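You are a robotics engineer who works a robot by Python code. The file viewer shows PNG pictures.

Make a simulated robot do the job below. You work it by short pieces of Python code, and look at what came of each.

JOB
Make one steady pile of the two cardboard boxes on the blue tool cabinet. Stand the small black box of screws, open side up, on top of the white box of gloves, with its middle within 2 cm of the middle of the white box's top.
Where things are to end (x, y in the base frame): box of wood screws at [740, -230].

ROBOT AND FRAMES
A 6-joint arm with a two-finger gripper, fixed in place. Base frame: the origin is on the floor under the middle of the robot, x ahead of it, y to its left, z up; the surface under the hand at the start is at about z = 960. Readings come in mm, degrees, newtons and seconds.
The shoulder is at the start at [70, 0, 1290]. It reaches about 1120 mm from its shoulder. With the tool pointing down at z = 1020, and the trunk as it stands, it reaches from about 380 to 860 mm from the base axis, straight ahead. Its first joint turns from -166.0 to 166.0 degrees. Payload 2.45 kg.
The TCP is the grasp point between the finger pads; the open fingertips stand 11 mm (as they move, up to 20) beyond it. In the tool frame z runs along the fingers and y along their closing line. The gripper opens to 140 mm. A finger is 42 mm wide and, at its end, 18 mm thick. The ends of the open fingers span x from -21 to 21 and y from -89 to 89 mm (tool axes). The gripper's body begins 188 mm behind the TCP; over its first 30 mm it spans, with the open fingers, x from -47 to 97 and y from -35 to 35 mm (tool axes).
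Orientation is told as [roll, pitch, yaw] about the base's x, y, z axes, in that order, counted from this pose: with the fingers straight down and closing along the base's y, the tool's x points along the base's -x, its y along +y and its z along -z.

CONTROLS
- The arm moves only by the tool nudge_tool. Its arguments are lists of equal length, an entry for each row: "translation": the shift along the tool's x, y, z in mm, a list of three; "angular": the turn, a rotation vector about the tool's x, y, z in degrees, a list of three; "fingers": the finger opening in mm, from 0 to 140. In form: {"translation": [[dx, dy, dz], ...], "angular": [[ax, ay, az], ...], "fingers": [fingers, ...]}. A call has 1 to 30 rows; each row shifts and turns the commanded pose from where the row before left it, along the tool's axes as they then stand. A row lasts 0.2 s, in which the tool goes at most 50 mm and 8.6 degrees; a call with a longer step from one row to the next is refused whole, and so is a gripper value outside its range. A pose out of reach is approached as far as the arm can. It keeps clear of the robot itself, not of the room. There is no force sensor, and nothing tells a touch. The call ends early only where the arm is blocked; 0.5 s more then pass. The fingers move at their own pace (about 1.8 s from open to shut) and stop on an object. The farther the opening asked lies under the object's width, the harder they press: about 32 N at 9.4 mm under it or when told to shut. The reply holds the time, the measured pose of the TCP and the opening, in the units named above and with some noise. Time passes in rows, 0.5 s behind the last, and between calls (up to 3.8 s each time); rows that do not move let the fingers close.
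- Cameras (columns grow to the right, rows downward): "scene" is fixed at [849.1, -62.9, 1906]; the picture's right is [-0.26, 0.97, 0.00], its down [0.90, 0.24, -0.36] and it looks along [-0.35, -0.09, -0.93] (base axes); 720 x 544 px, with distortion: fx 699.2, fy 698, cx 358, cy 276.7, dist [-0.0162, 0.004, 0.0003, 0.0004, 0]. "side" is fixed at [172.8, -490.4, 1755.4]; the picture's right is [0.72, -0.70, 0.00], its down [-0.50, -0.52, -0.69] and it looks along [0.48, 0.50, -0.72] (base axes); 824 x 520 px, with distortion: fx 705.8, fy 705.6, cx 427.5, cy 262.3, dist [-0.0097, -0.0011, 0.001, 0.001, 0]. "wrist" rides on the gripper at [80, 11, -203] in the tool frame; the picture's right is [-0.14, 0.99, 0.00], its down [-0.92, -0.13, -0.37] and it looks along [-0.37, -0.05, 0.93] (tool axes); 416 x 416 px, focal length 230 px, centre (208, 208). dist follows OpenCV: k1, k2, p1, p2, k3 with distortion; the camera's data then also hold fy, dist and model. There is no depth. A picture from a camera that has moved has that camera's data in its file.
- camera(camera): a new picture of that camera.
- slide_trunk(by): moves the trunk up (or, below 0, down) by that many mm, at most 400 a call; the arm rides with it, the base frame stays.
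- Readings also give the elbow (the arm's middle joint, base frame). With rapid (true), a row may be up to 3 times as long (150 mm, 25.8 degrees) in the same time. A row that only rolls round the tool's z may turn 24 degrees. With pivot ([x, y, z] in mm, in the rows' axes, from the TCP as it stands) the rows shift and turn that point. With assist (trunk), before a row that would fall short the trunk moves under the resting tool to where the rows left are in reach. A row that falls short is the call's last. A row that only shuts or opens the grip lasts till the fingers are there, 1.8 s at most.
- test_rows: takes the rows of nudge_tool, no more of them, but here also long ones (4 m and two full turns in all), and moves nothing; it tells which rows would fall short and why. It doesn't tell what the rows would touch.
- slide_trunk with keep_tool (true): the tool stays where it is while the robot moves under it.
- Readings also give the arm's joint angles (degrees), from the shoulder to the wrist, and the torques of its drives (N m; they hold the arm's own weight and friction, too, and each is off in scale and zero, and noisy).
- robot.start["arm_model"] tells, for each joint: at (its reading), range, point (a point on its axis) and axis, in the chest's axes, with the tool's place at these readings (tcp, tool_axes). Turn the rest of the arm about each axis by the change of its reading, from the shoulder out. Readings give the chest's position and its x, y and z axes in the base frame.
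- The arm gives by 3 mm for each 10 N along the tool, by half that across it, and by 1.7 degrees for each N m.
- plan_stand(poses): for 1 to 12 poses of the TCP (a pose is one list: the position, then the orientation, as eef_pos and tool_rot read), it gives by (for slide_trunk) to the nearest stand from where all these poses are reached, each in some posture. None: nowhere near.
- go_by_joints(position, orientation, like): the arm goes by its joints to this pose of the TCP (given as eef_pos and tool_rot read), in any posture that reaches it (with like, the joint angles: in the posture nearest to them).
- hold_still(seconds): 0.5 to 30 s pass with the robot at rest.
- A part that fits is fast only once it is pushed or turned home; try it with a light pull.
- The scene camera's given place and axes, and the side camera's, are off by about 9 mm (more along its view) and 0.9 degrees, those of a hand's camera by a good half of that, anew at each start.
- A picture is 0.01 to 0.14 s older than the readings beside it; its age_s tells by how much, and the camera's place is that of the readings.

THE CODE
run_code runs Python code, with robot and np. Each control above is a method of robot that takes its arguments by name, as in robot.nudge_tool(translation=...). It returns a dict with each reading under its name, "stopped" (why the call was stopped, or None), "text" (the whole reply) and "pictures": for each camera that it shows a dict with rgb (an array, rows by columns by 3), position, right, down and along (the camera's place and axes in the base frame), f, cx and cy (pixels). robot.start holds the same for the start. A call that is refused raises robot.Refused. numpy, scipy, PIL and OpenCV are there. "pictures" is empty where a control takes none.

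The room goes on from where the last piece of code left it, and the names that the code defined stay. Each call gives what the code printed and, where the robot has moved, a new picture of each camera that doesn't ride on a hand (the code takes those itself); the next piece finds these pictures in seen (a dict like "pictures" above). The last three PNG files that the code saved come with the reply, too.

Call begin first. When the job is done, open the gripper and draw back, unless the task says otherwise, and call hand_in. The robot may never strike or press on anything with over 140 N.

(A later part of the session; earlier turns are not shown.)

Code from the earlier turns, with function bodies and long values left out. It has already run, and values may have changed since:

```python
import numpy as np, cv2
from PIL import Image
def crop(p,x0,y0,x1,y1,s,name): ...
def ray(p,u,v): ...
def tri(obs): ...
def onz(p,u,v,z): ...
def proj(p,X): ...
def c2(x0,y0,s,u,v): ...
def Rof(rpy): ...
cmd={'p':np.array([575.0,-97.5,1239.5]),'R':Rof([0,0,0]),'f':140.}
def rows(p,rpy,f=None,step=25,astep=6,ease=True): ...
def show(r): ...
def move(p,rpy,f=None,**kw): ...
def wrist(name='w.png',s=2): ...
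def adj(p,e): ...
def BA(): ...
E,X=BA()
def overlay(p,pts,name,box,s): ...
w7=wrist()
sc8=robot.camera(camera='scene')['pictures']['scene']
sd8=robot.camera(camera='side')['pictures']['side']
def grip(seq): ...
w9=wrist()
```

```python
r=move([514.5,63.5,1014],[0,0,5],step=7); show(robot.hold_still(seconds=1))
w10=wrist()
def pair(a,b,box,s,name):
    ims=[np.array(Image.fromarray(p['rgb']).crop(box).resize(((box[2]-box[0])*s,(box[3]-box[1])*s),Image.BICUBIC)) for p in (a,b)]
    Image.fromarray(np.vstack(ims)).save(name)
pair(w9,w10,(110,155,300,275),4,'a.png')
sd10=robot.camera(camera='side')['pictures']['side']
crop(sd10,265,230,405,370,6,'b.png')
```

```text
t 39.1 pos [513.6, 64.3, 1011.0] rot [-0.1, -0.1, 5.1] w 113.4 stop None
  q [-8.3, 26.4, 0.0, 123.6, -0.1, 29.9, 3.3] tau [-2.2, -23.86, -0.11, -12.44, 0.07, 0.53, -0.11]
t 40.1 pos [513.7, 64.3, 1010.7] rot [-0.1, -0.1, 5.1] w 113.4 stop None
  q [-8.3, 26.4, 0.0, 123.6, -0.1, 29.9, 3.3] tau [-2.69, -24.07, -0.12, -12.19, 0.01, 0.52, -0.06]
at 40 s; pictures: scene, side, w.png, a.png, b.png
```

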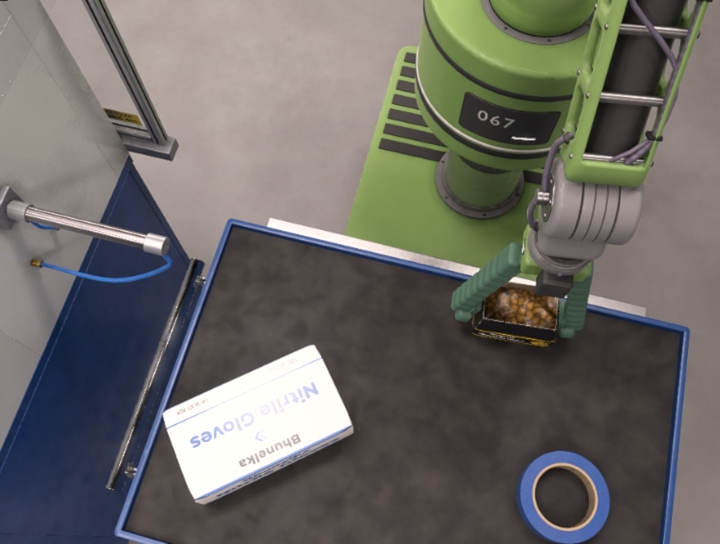

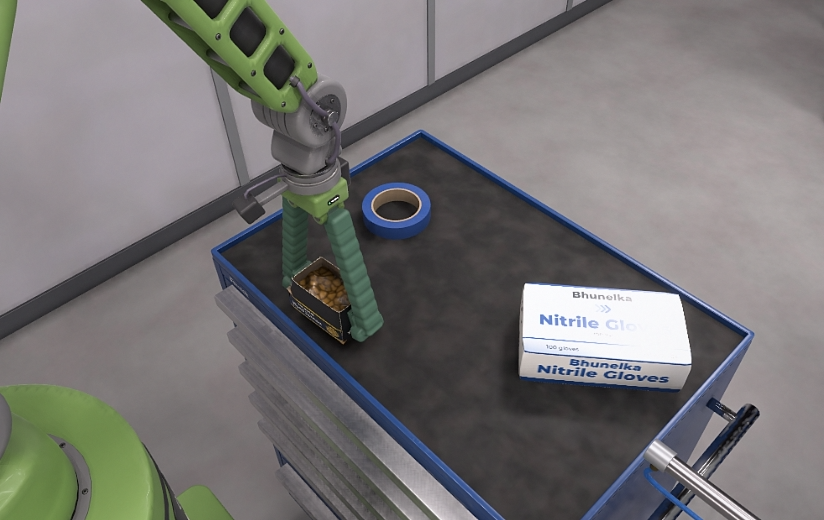

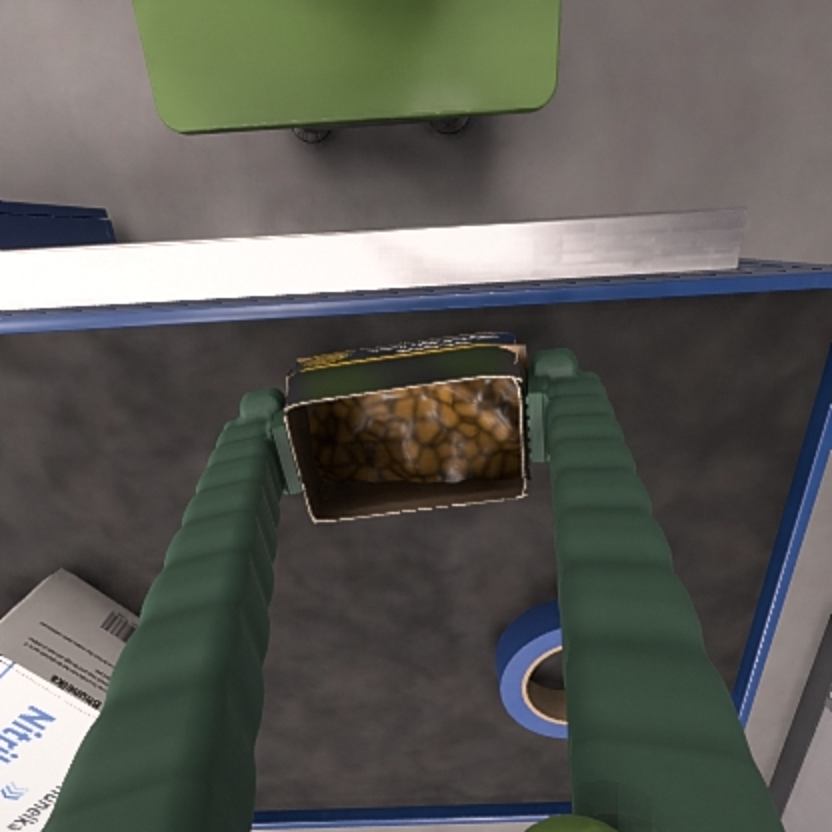

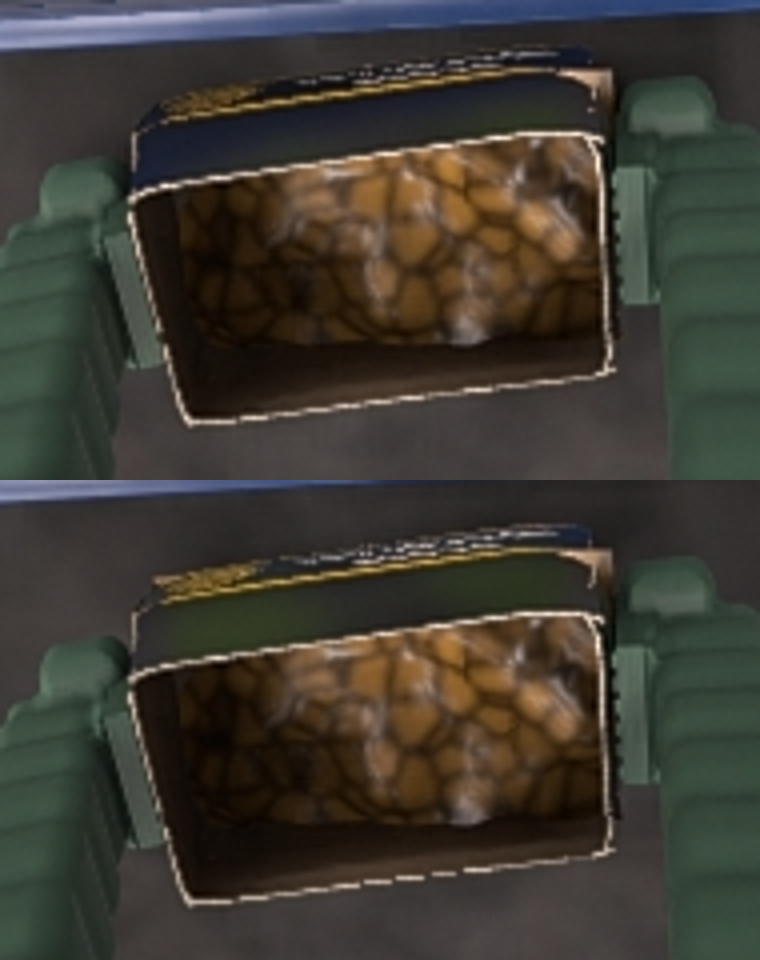

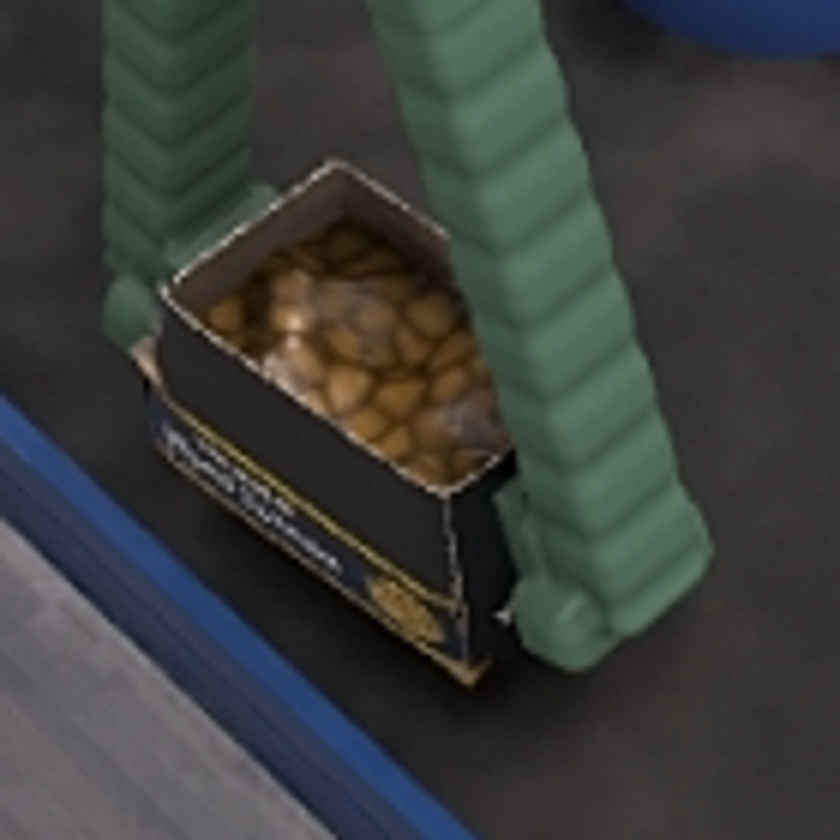

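```python
r=move([520,60,1110],[0,0,5],step=15)
r=move([741,-228,1110],[0,0,40],step=20,astep=3); show(robot.hold_still(seconds=1))
w11=wrist()
pair(w10,w11,(110,155,300,275),4,'a.png')
overlay(adj(w11,E['w']),[X['g%d'%k] for k in (1,2,3,4)]+[X['N'],X['arrow']],'b.png',(40,100,400,340),3)
```

```text
t 42.5 pos [519.3, 61.3, 1108.4] rot [-0.1, 0.0, 5.1] w 113.4 stop None
  q [-7.8, 16.6, 0.0, 119.5, -0.1, 43.9, 2.8] tau [-2.23, -22.09, -0.42, -14.96, 0.05, 0.46, -0.16]
t 48.4 pos [740.1, -228.3, 1107.9] rot [-0.3, -0.2, 39.8] w 113.4 stop None
  q [18.8, 48.1, 0.0, 64.4, 0.1, 67.2, -58.7] tau [-2.32, -38.61, 0.32, -17.73, -0.08, 0.48, 0.05]
t 49.4 pos [740.3, -228.3, 1107.8] rot [-0.3, -0.2, 39.8] w 113.4 stop None
  q [18.8, 48.1, 0.0, 64.4, 0.1, 67.2, -58.7] tau [-2.96, -38.44, -0.45, -17.64, -0.09, 0.53, 0.03]
at 49 s; pictures: scene, side, w.png, a.png, b.png
```

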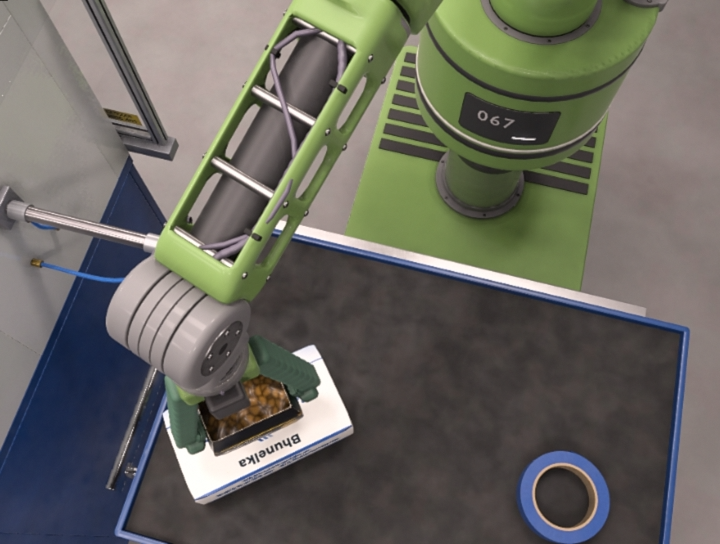

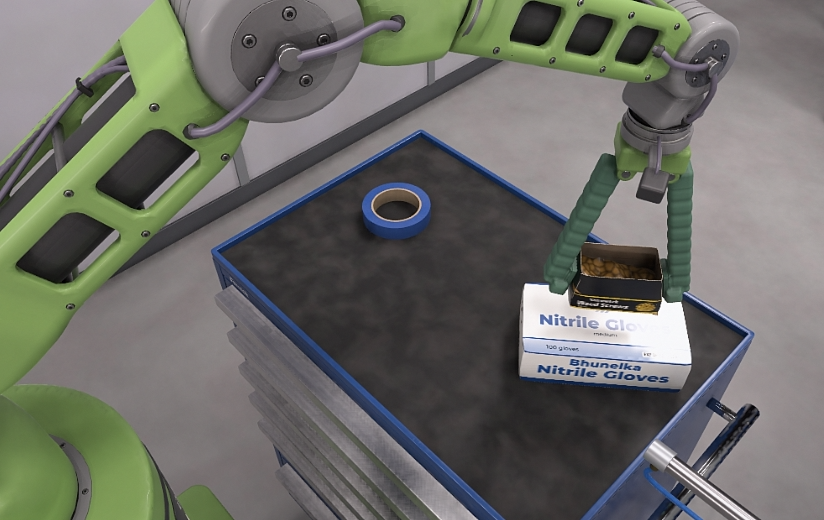

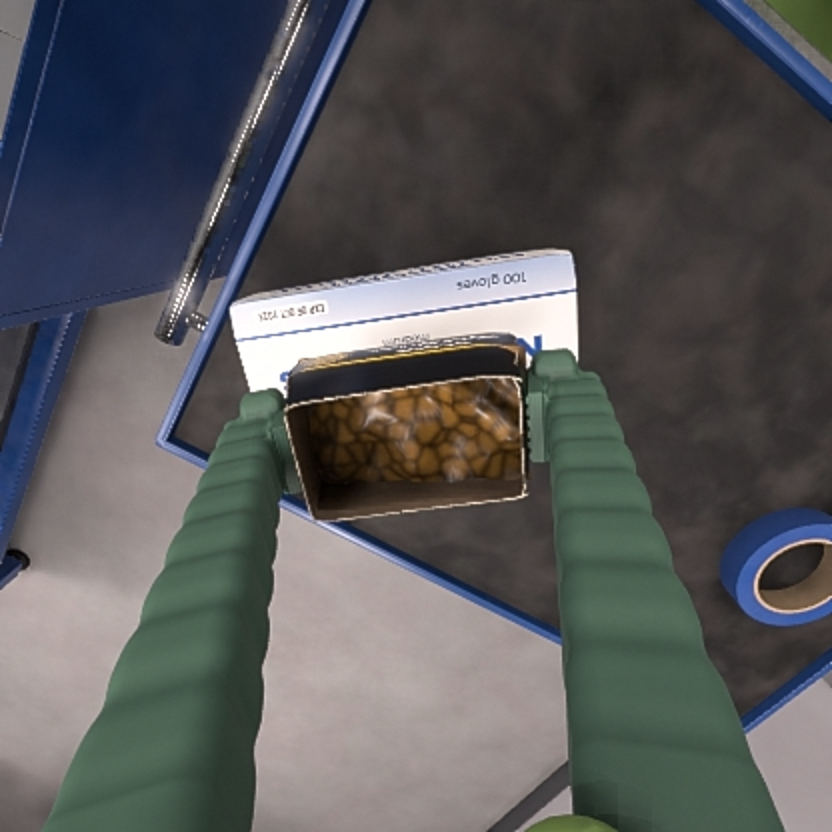

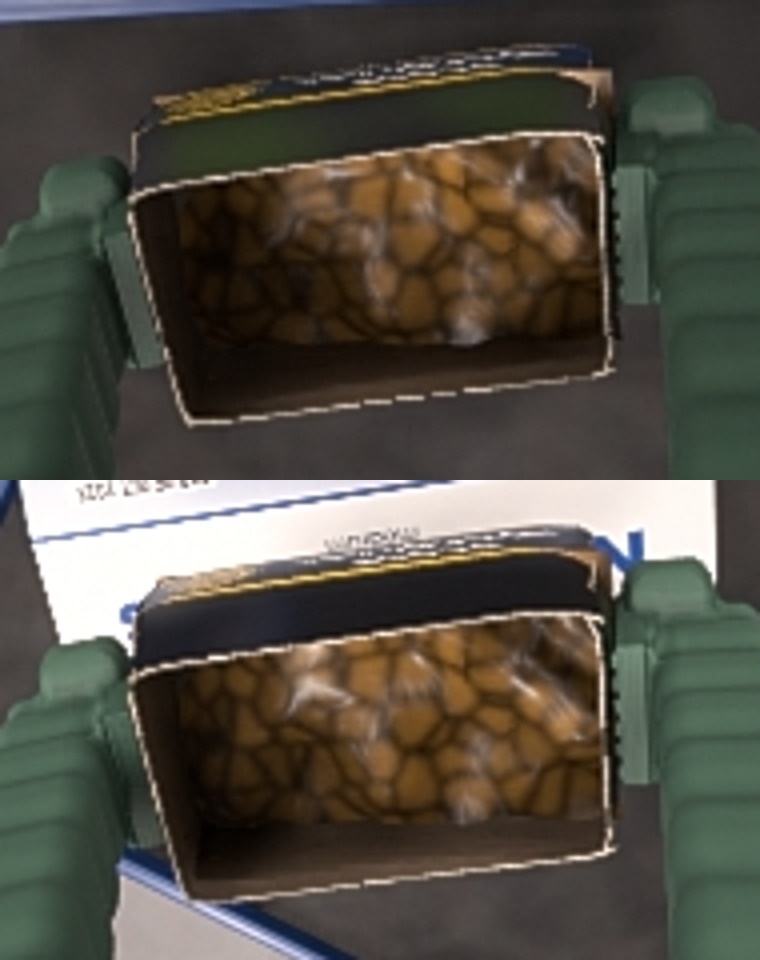

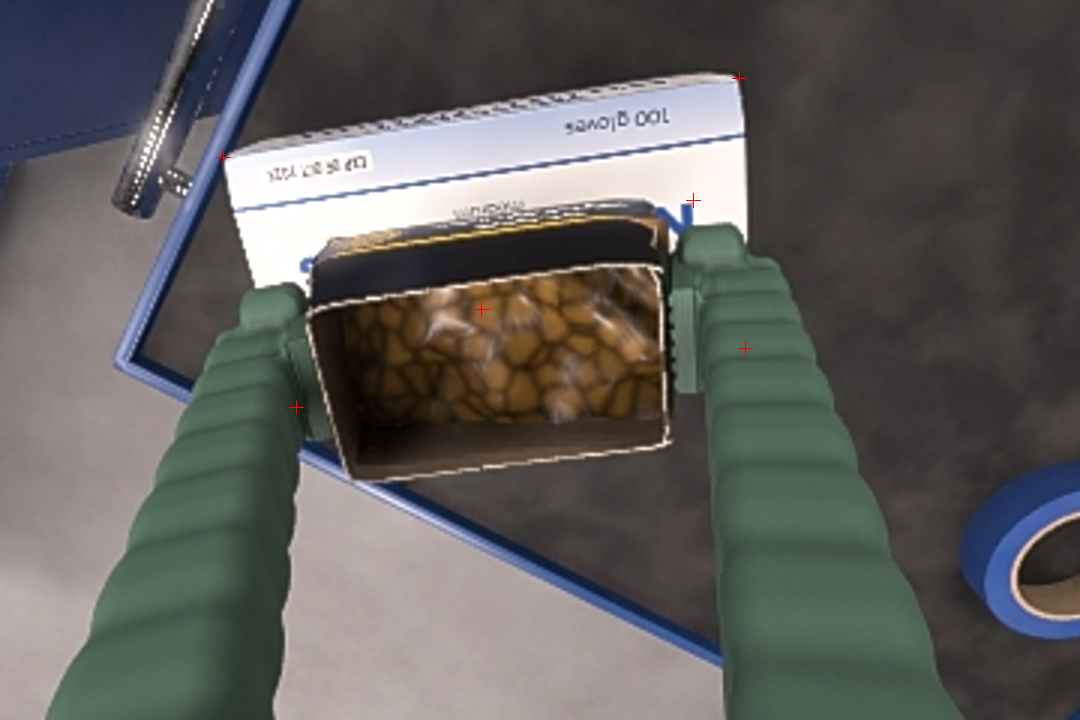

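```python
r=move([741,-228,1068],[0,0,40],step=10)
def probe(zs):
    for z in zs:
        T,A,F,p,R1=rows([741,-228,z],[0,0,40],step=10)
        r=robot.nudge_tool(translation=T,angular=A,fingers=F);cmd.update(p=p,R=R1)
        rs=[r,robot.hold_still(seconds=0.5)]
        tau=np.mean([x['joint torques'] for x in rs],0);pos=rs[-1]['eef_pos']
        print(z,pos,'dz %.1f'%(pos[2]-z),rs[-1]['tool_rot'],rs[-1]['gripper_width'],'tau2 %.1f tau4 %.1f'%(tau[1],tau[3]),r['stopped'])
        if r['stopped'] or pos[2]-z>0.6: print('contact?');break
probe([1066,1064,1062,1060,1058,1056])
w12=wrist()
sd12=robot.camera(camera='side')['pictures']['side']
crop(sd12,510,250,710,400,5,'b.png')
```

```text
t 51.2 pos [739.7, -228.8, 1067.4] rot [-0.3, -0.3, 39.8] w 113.4 stop None
  q [18.9, 50.1, 0.0, 67.0, 0.1, 62.6, -58.8] tau [-2.54, -39.7, -0.81, -17.35, -0.09, 0.59, 0.06]
1066 [740.2, -227.3, 1065.2] dz -0.8 [-0.3, -0.2, 39.8] 113.4 tau2 -38.8 tau4 -18.4 None
1064 [740.5, -227.1, 1063.8] dz -0.2 [-0.3, -0.2, 39.8] 113.4 tau2 -39.0 tau4 -18.0 None
1062 [739.2, -227.3, 1061.1] dz -0.9 [-0.3, -0.2, 39.8] 113.4 tau2 -38.8 tau4 -18.5 None
1060 [740.1, -227.7, 1059.1] dz -0.9 [-0.3, -0.2, 39.8] 113.4 tau2 -38.7 tau4 -17.9 None
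1058 [740.1, -227.3, 1057.2] dz -0.8 [-0.3, -0.2, 39.8] 113.4 tau2 -38.6 tau4 -18.1 None
1056 [741.7, -227.5, 1056.3] dz 0.3 [-0.3, -0.2, 39.8] 113.4 tau2 -38.8 tau4 -17.6 None
at 57 s; pictures: scene, side, w.png, b.png
```

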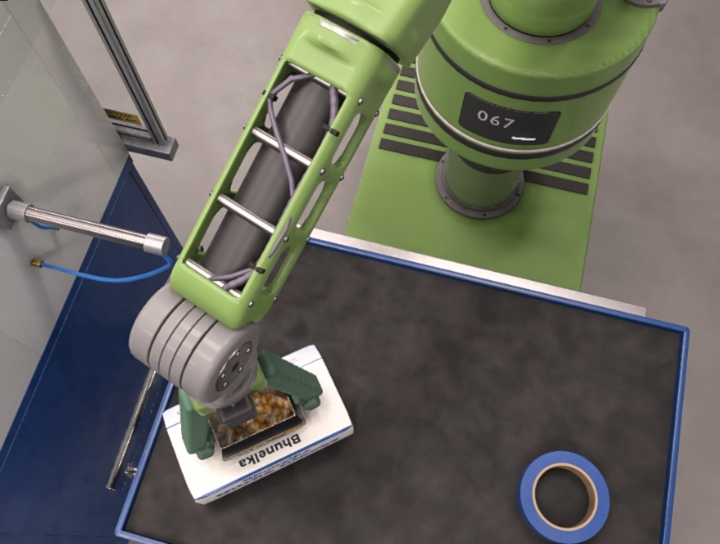

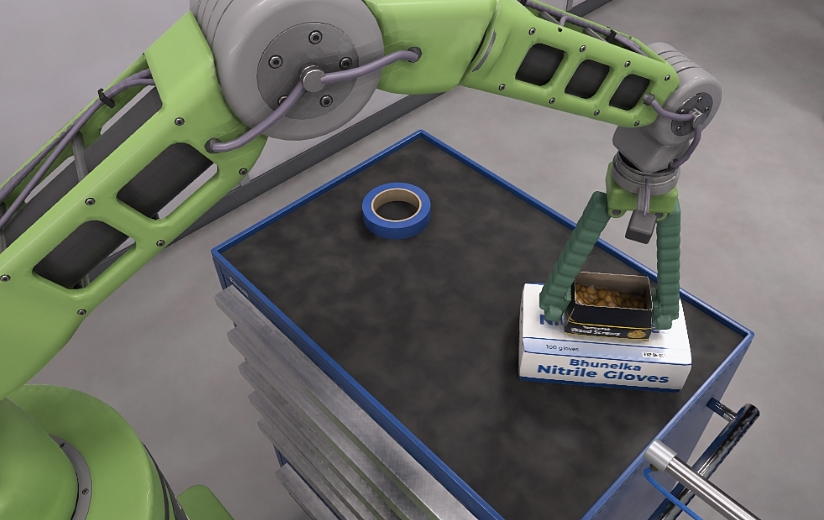

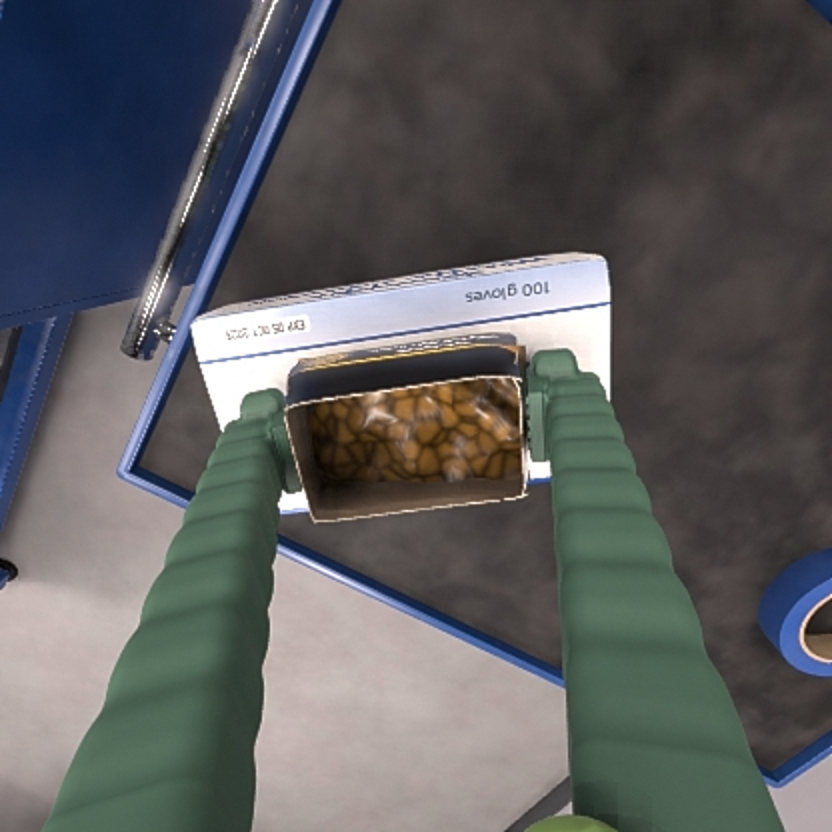

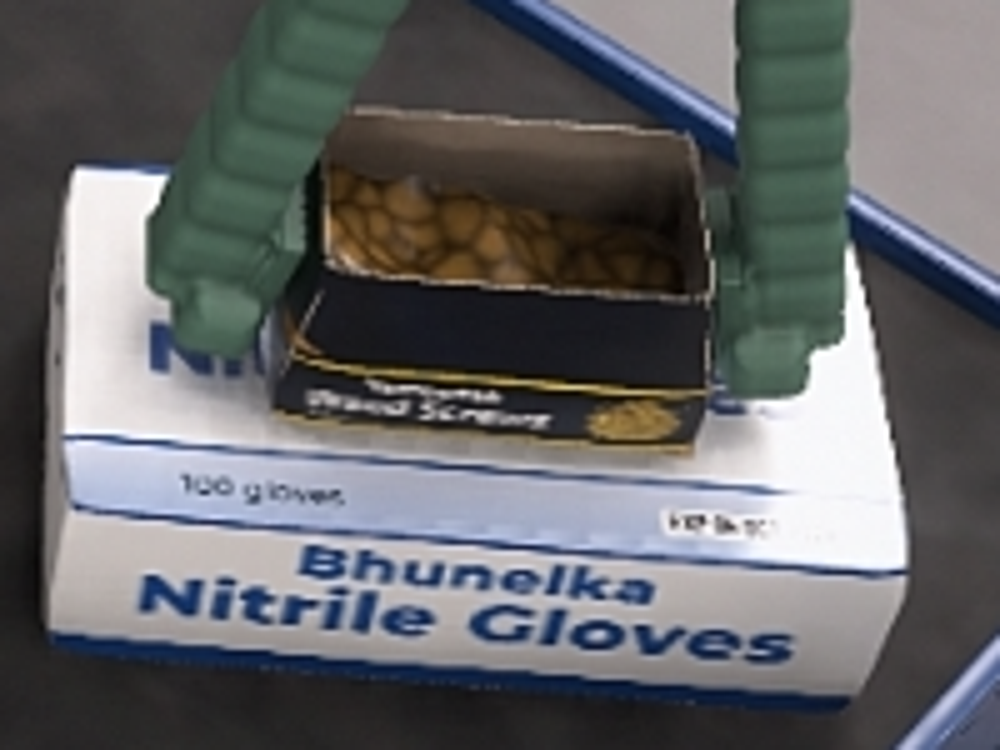

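```python
def probe(zs):
    for z in zs:
        T,A,F,p,R1=rows([741,-228,z],[0,0,40],step=10)
        r=robot.nudge_tool(translation=T,angular=A,fingers=F);cmd.update(p=p,R=R1)
        rs=[r,robot.hold_still(seconds=0.5)]
        tau=np.mean([x['joint torques'] for x in rs],0);pos=rs[-1]['eef_pos']
        print(z,pos,'dz %.1f'%(pos[2]-z),rs[-1]['tool_rot'],rs[-1]['gripper_width'],'tau2 %.1f tau4 %.1f'%(tau[1],tau[3]),r['stopped'])
        if r['stopped'] or pos[2]-z>1.5 or tau[1]>-35.8: print('contact');break
probe([1054,1052,1050,1048,1046,1044])
w13=wrist()
sd13=robot.camera(camera='side')['pictures']['side']
crop(sd13,510,250,710,400,5,'b.png')
```

```text
1054 [740.0, -226.4, 1052.3] dz -1.7 [-0.3, -0.2, 39.8] 113.4 tau2 -39.6 tau4 -18.1 None
1052 [740.4, -227.5, 1051.2] dz -0.8 [-0.3, -0.2, 39.8] 113.4 tau2 -39.1 tau4 -17.9 None
1050 [739.4, -228.1, 1049.4] dz -0.6 [-0.3, -0.2, 39.8] 113.4 tau2 -39.0 tau4 -18.3 None
1048 [740.3, -227.4, 1048.4] dz 0.4 [-0.2, -0.2, 39.8] 113.4 tau2 -38.1 tau4 -16.8 None
1046 [740.2, -227.3, 1048.1] dz 2.1 [-0.2, -0.3, 39.8] 113.4 tau2 -34.7 tau4 -14.3 None
contact
at 62 s; pictures: scene, side, w.png, b.png
```

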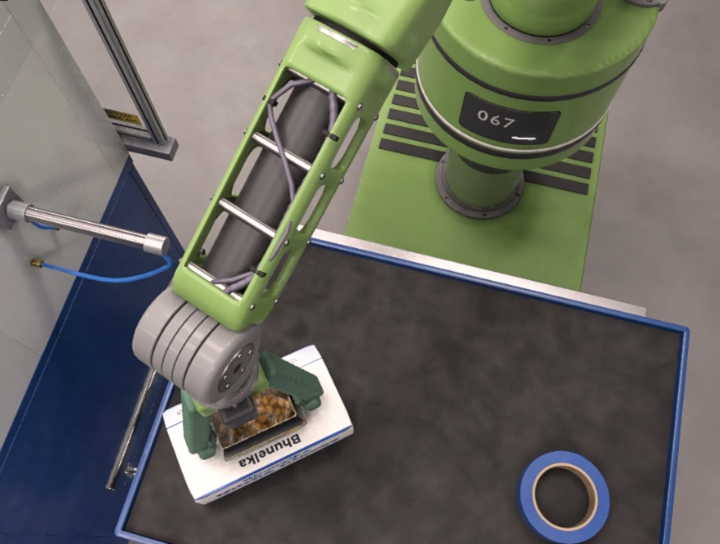

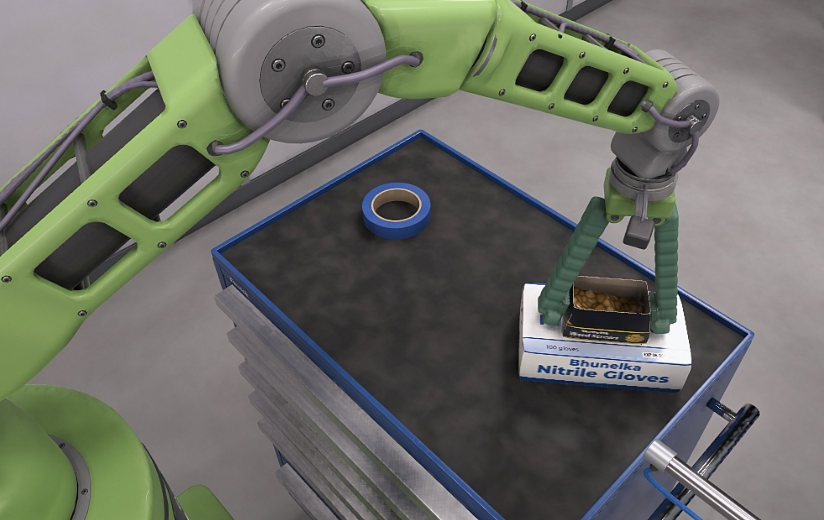

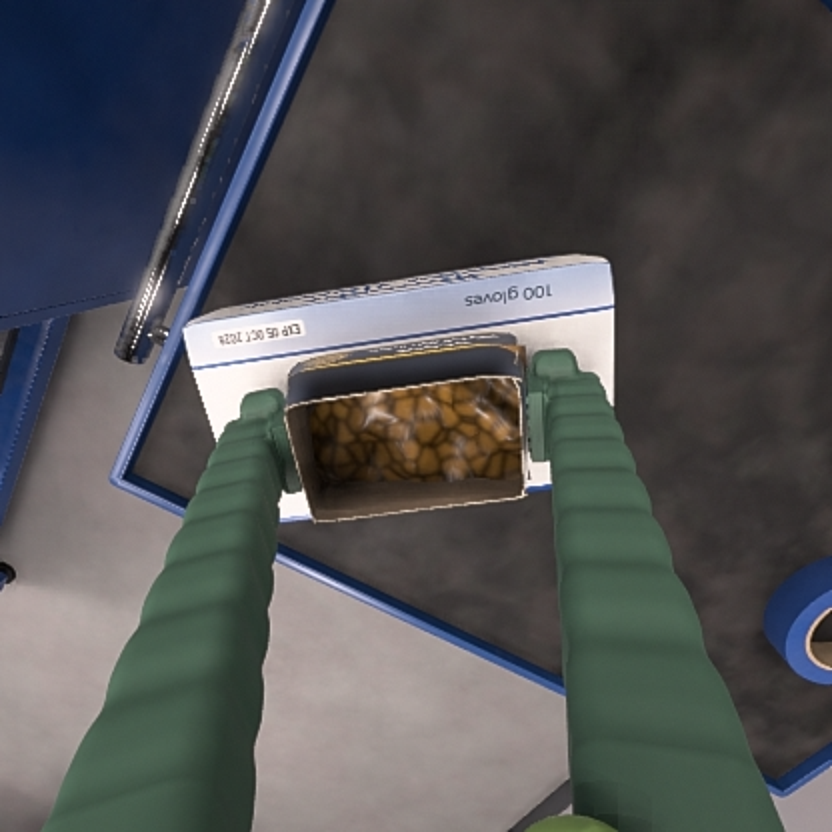

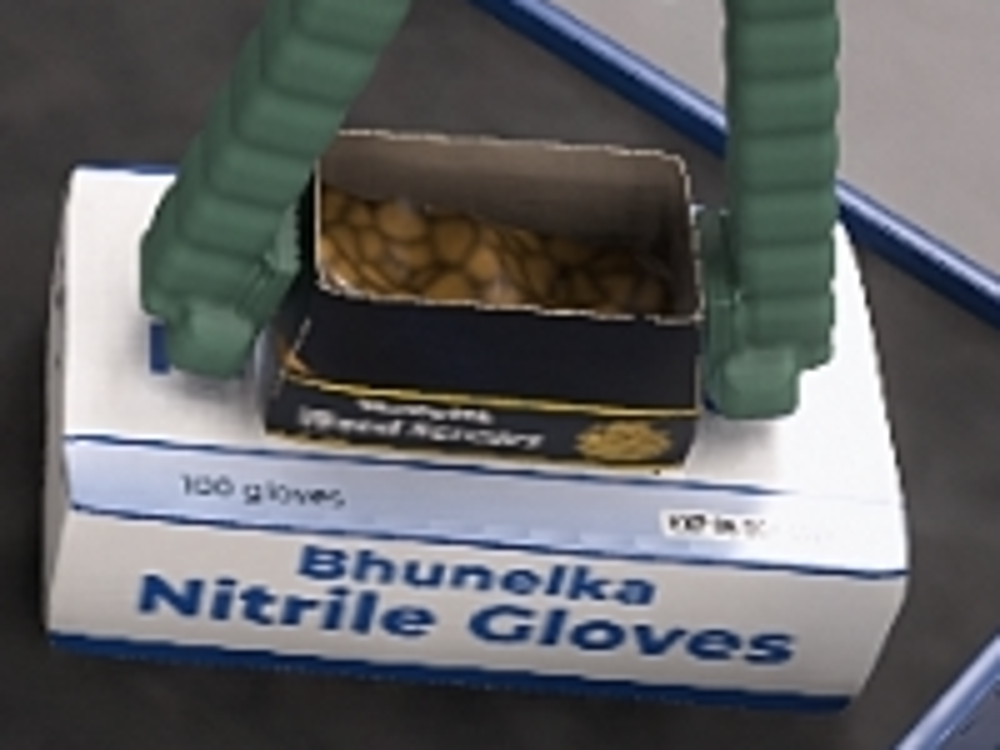

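```python
r=move([741,-228,1047.5],[0,0,40],step=10)
grip([108,113,118,124,130,136,140,140])
r=robot.hold_still(seconds=0.8);show(r)
assert r['gripper_width']>135
r=move([741,-228,1160],[0,0,40],step=15); show(robot.hold_still(seconds=0.5))
w14=wrist()
```

```text
t 62.9 pos [740.7, -227.2, 1048.1] rot [-0.2, -0.1, 39.9] w 113.4 stop None
  q [18.8, 51.5, 0.0, 67.4, 0.0, 60.8, -58.5] tau [-2.4, -32.15, -0.11, -17.73, 0.3, 1.4, -0.56]
t 66.7 pos [740.4, -227.2, 1045.4] rot [0.1, 0.3, 39.9] w 140.0 stop None
  q [18.6, 51.9, 0.0, 66.8, -0.2, 61.5, -58.4] tau [-2.56, -35.13, -0.14, -15.7, -0.11, 0.59, -0.09]
t 67.5 pos [740.3, -227.2, 1045.2] rot [0.1, 0.3, 39.9] w 140.0 stop None
  q [18.6, 51.9, 0.0, 66.7, -0.2, 61.5, -58.4] tau [-2.4, -34.98, -0.79, -14.98, 0.0, 0.62, -0.01]
t 70.1 pos [739.2, -228.1, 1158.9] rot [0.0, 0.3, 39.9] w 140.0 stop None
  q [18.7, 46.3, 0.0, 59.9, -0.2, 73.9, -58.5] tau [-2.1, -33.13, -0.31, -16.05, -0.06, 0.63, -0.13]
t 70.6 pos [739.1, -228.3, 1158.5] rot [0.1, 0.3, 39.9] w 140.0 stop None
  q [18.7, 46.4, 0.0, 59.8, -0.2, 73.9, -58.5] tau [-2.05, -33.85, -0.31, -16.32, -0.06, 0.47, 0.0]
at 71 s; pictures: scene, side, w.png
```

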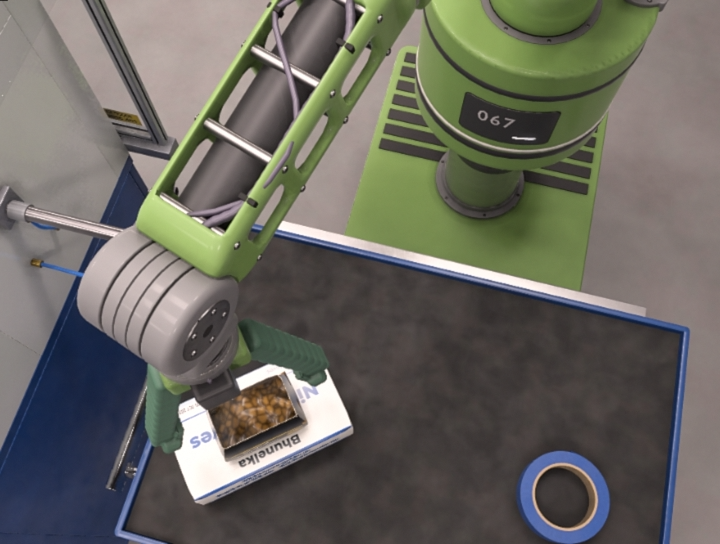

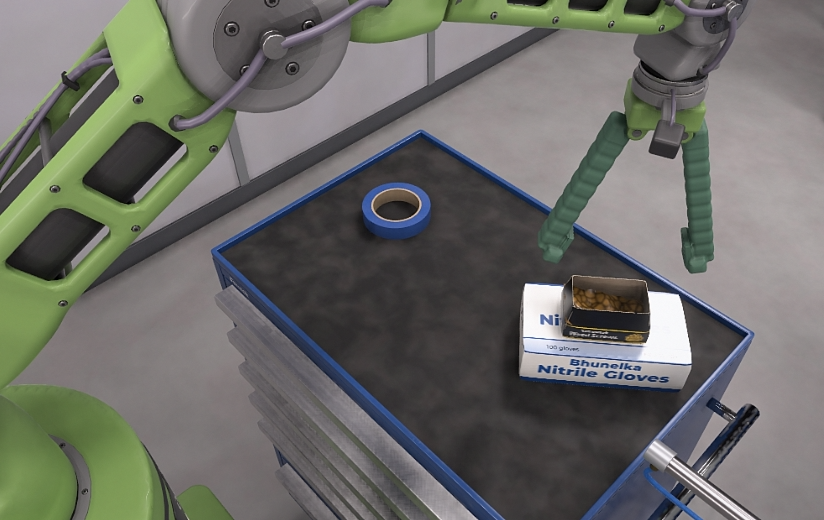

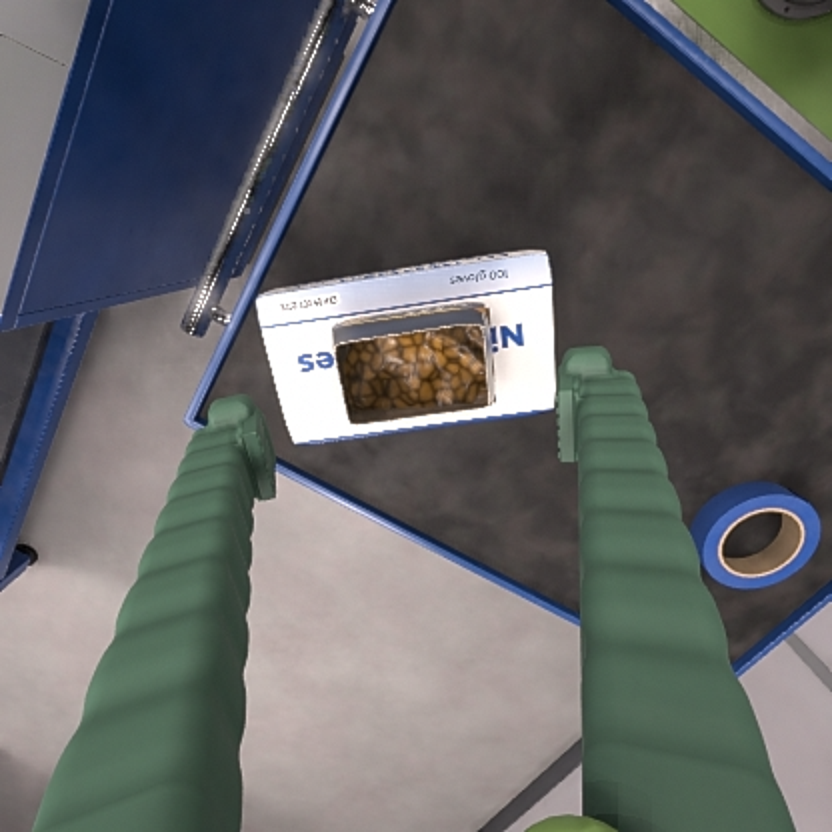

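```python
r=move([720,-200,1240],[0,0,40])
r=move([575,-30,1250],[0,0,0]); show(robot.hold_still(seconds=4))
scF=robot.camera(camera='scene')['pictures']['scene'];sdF=robot.camera(camera='side')['pictures']['side']
crop(scF,150,330,370,520,5,'a.png')
crop(sdF,500,260,710,400,5,'b.png')
```

```text
t 72.3 pos [718.8, -198.9, 1240.7] rot [0.0, 0.3, 39.9] w 140.0 stop None
  q [16.9, 39.3, 0.0, 60.6, -0.2, 80.2, -56.8] tau [-1.34, -30.94, -0.23, -16.12, 0.05, 0.61, -0.05]
t 75.6 pos [572.9, -30.6, 1247.9] rot [0.1, 0.1, 0.0] w 140.0 stop None
  q [3.5, 13.6, 0.0, 99.9, 0.1, 66.5, -3.6] tau [-2.3, -19.7, -0.52, -15.74, 0.0, 0.6, -0.09]
t 79.6 pos [573.2, -30.4, 1247.8] rot [0.1, 0.1, 0.1] w 140.0 stop None
  q [3.5, 13.6, 0.0, 99.9, 0.1, 66.6, -3.6] tau [-2.47, -19.4, -0.12, -16.0, -0.02, 0.54, -0.06]
at 80 s; pictures: scene, side, a.png, b.png
```

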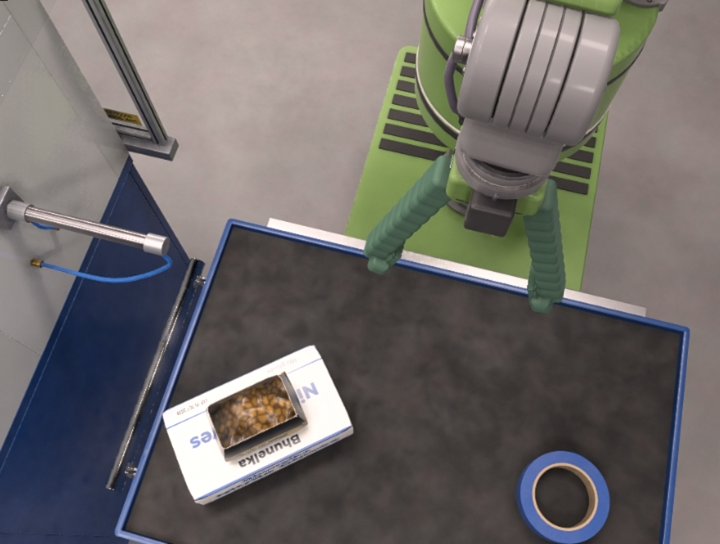

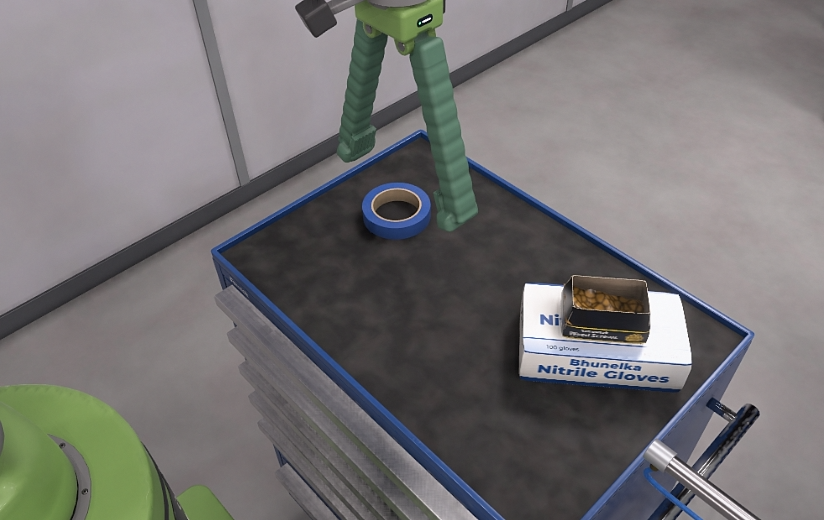

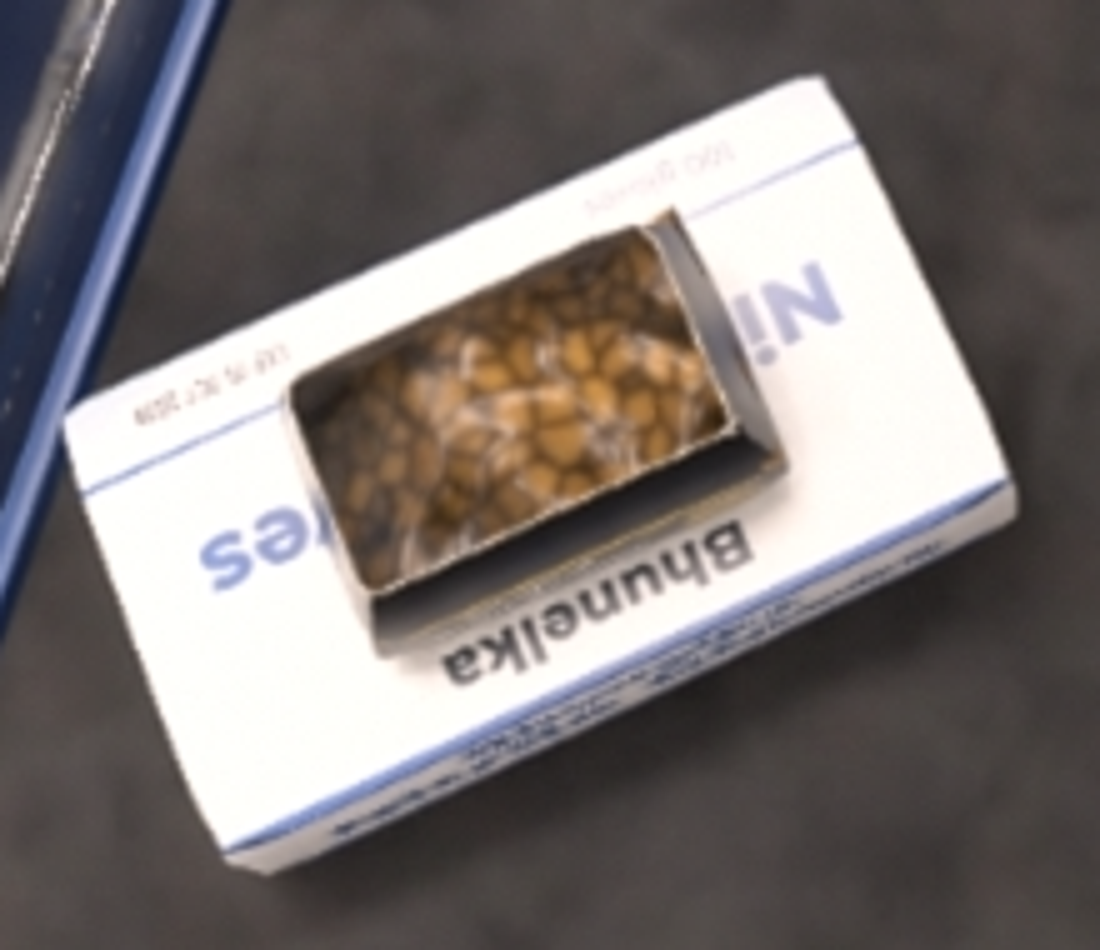

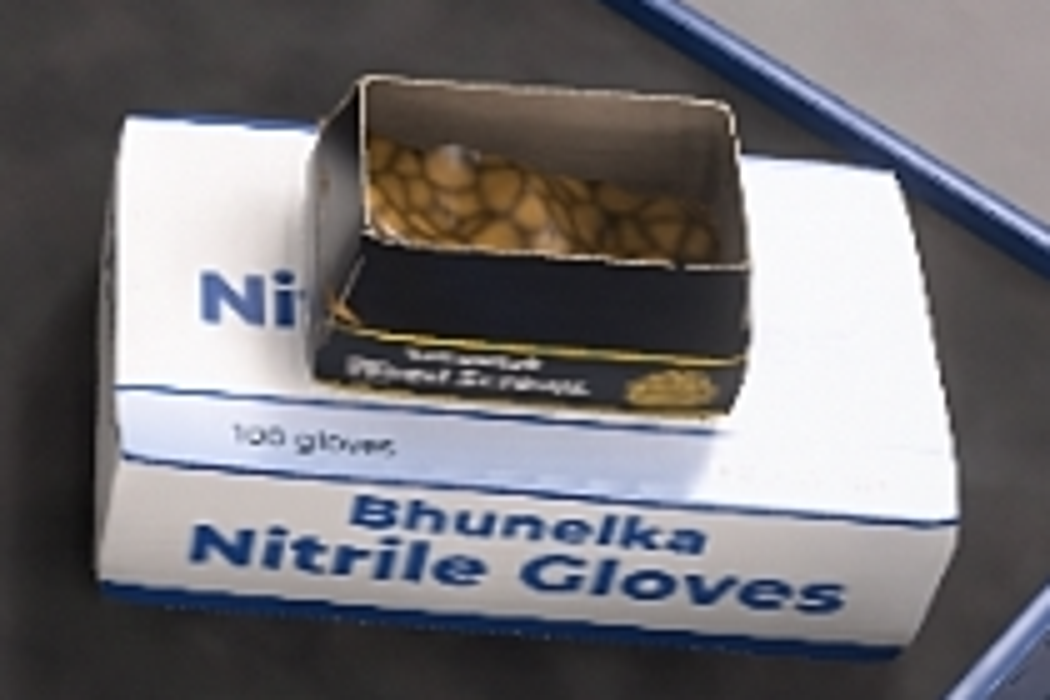

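```python
a,b=adj(scF,E['sc']),adj(sdF,E['sd'])
rim=[tri([(a,*c2(150,330,5,*s)),(b,*c2(500,260,5,*d))]) for s,d in [((285,388),(748,266)),((643,226),(366,234)),((734,425),(364,77)),((370,594),(732,104))]]
top=[tri([(a,*c2(150,330,5,*s)),(b,*c2(500,260,5,*d))]) for s,d in [((820,74),(122,456)),((66,412),(958,522)),((225,851),(895,171)),((1008,479),(126,117))]]
for x in rim+top: print(x)
m1=np.mean([x[0] for x in rim],0);m2=np.mean([x[0] for x in top],0)
print(m1,m2,np.linalg.norm((m1-m2)[:2]))
```

```text
(array([ 749. , -279.4, 1079.7]), [0.2, 0.2])
(array([ 689.9, -207.8, 1080.1]), [0.8, 0.8])
(array([ 730.9, -173.9, 1080.5]), [0.2, 0.2])
(array([ 790.2, -245.3, 1080.8]), [0.9, 0.9])
(array([ 629.2, -185.5, 1023.8]), [0.2, 0.2])
(array([ 762.3, -345.7, 1025.4]), [0.3, 0.3])
(array([ 852.5, -271.1, 1025.8]), [0.2, 0.2])
(array([ 718.4, -110.8, 1024.6]), [0.1, 0.1])
[ 740.  -226.6 1080.3] [ 740.6 -228.3 1024.9] 1.8058572775518331
at 80 s; pictures: none, as the robot has not moved
```

Request:
hand_in()

```text
Handed in.
```

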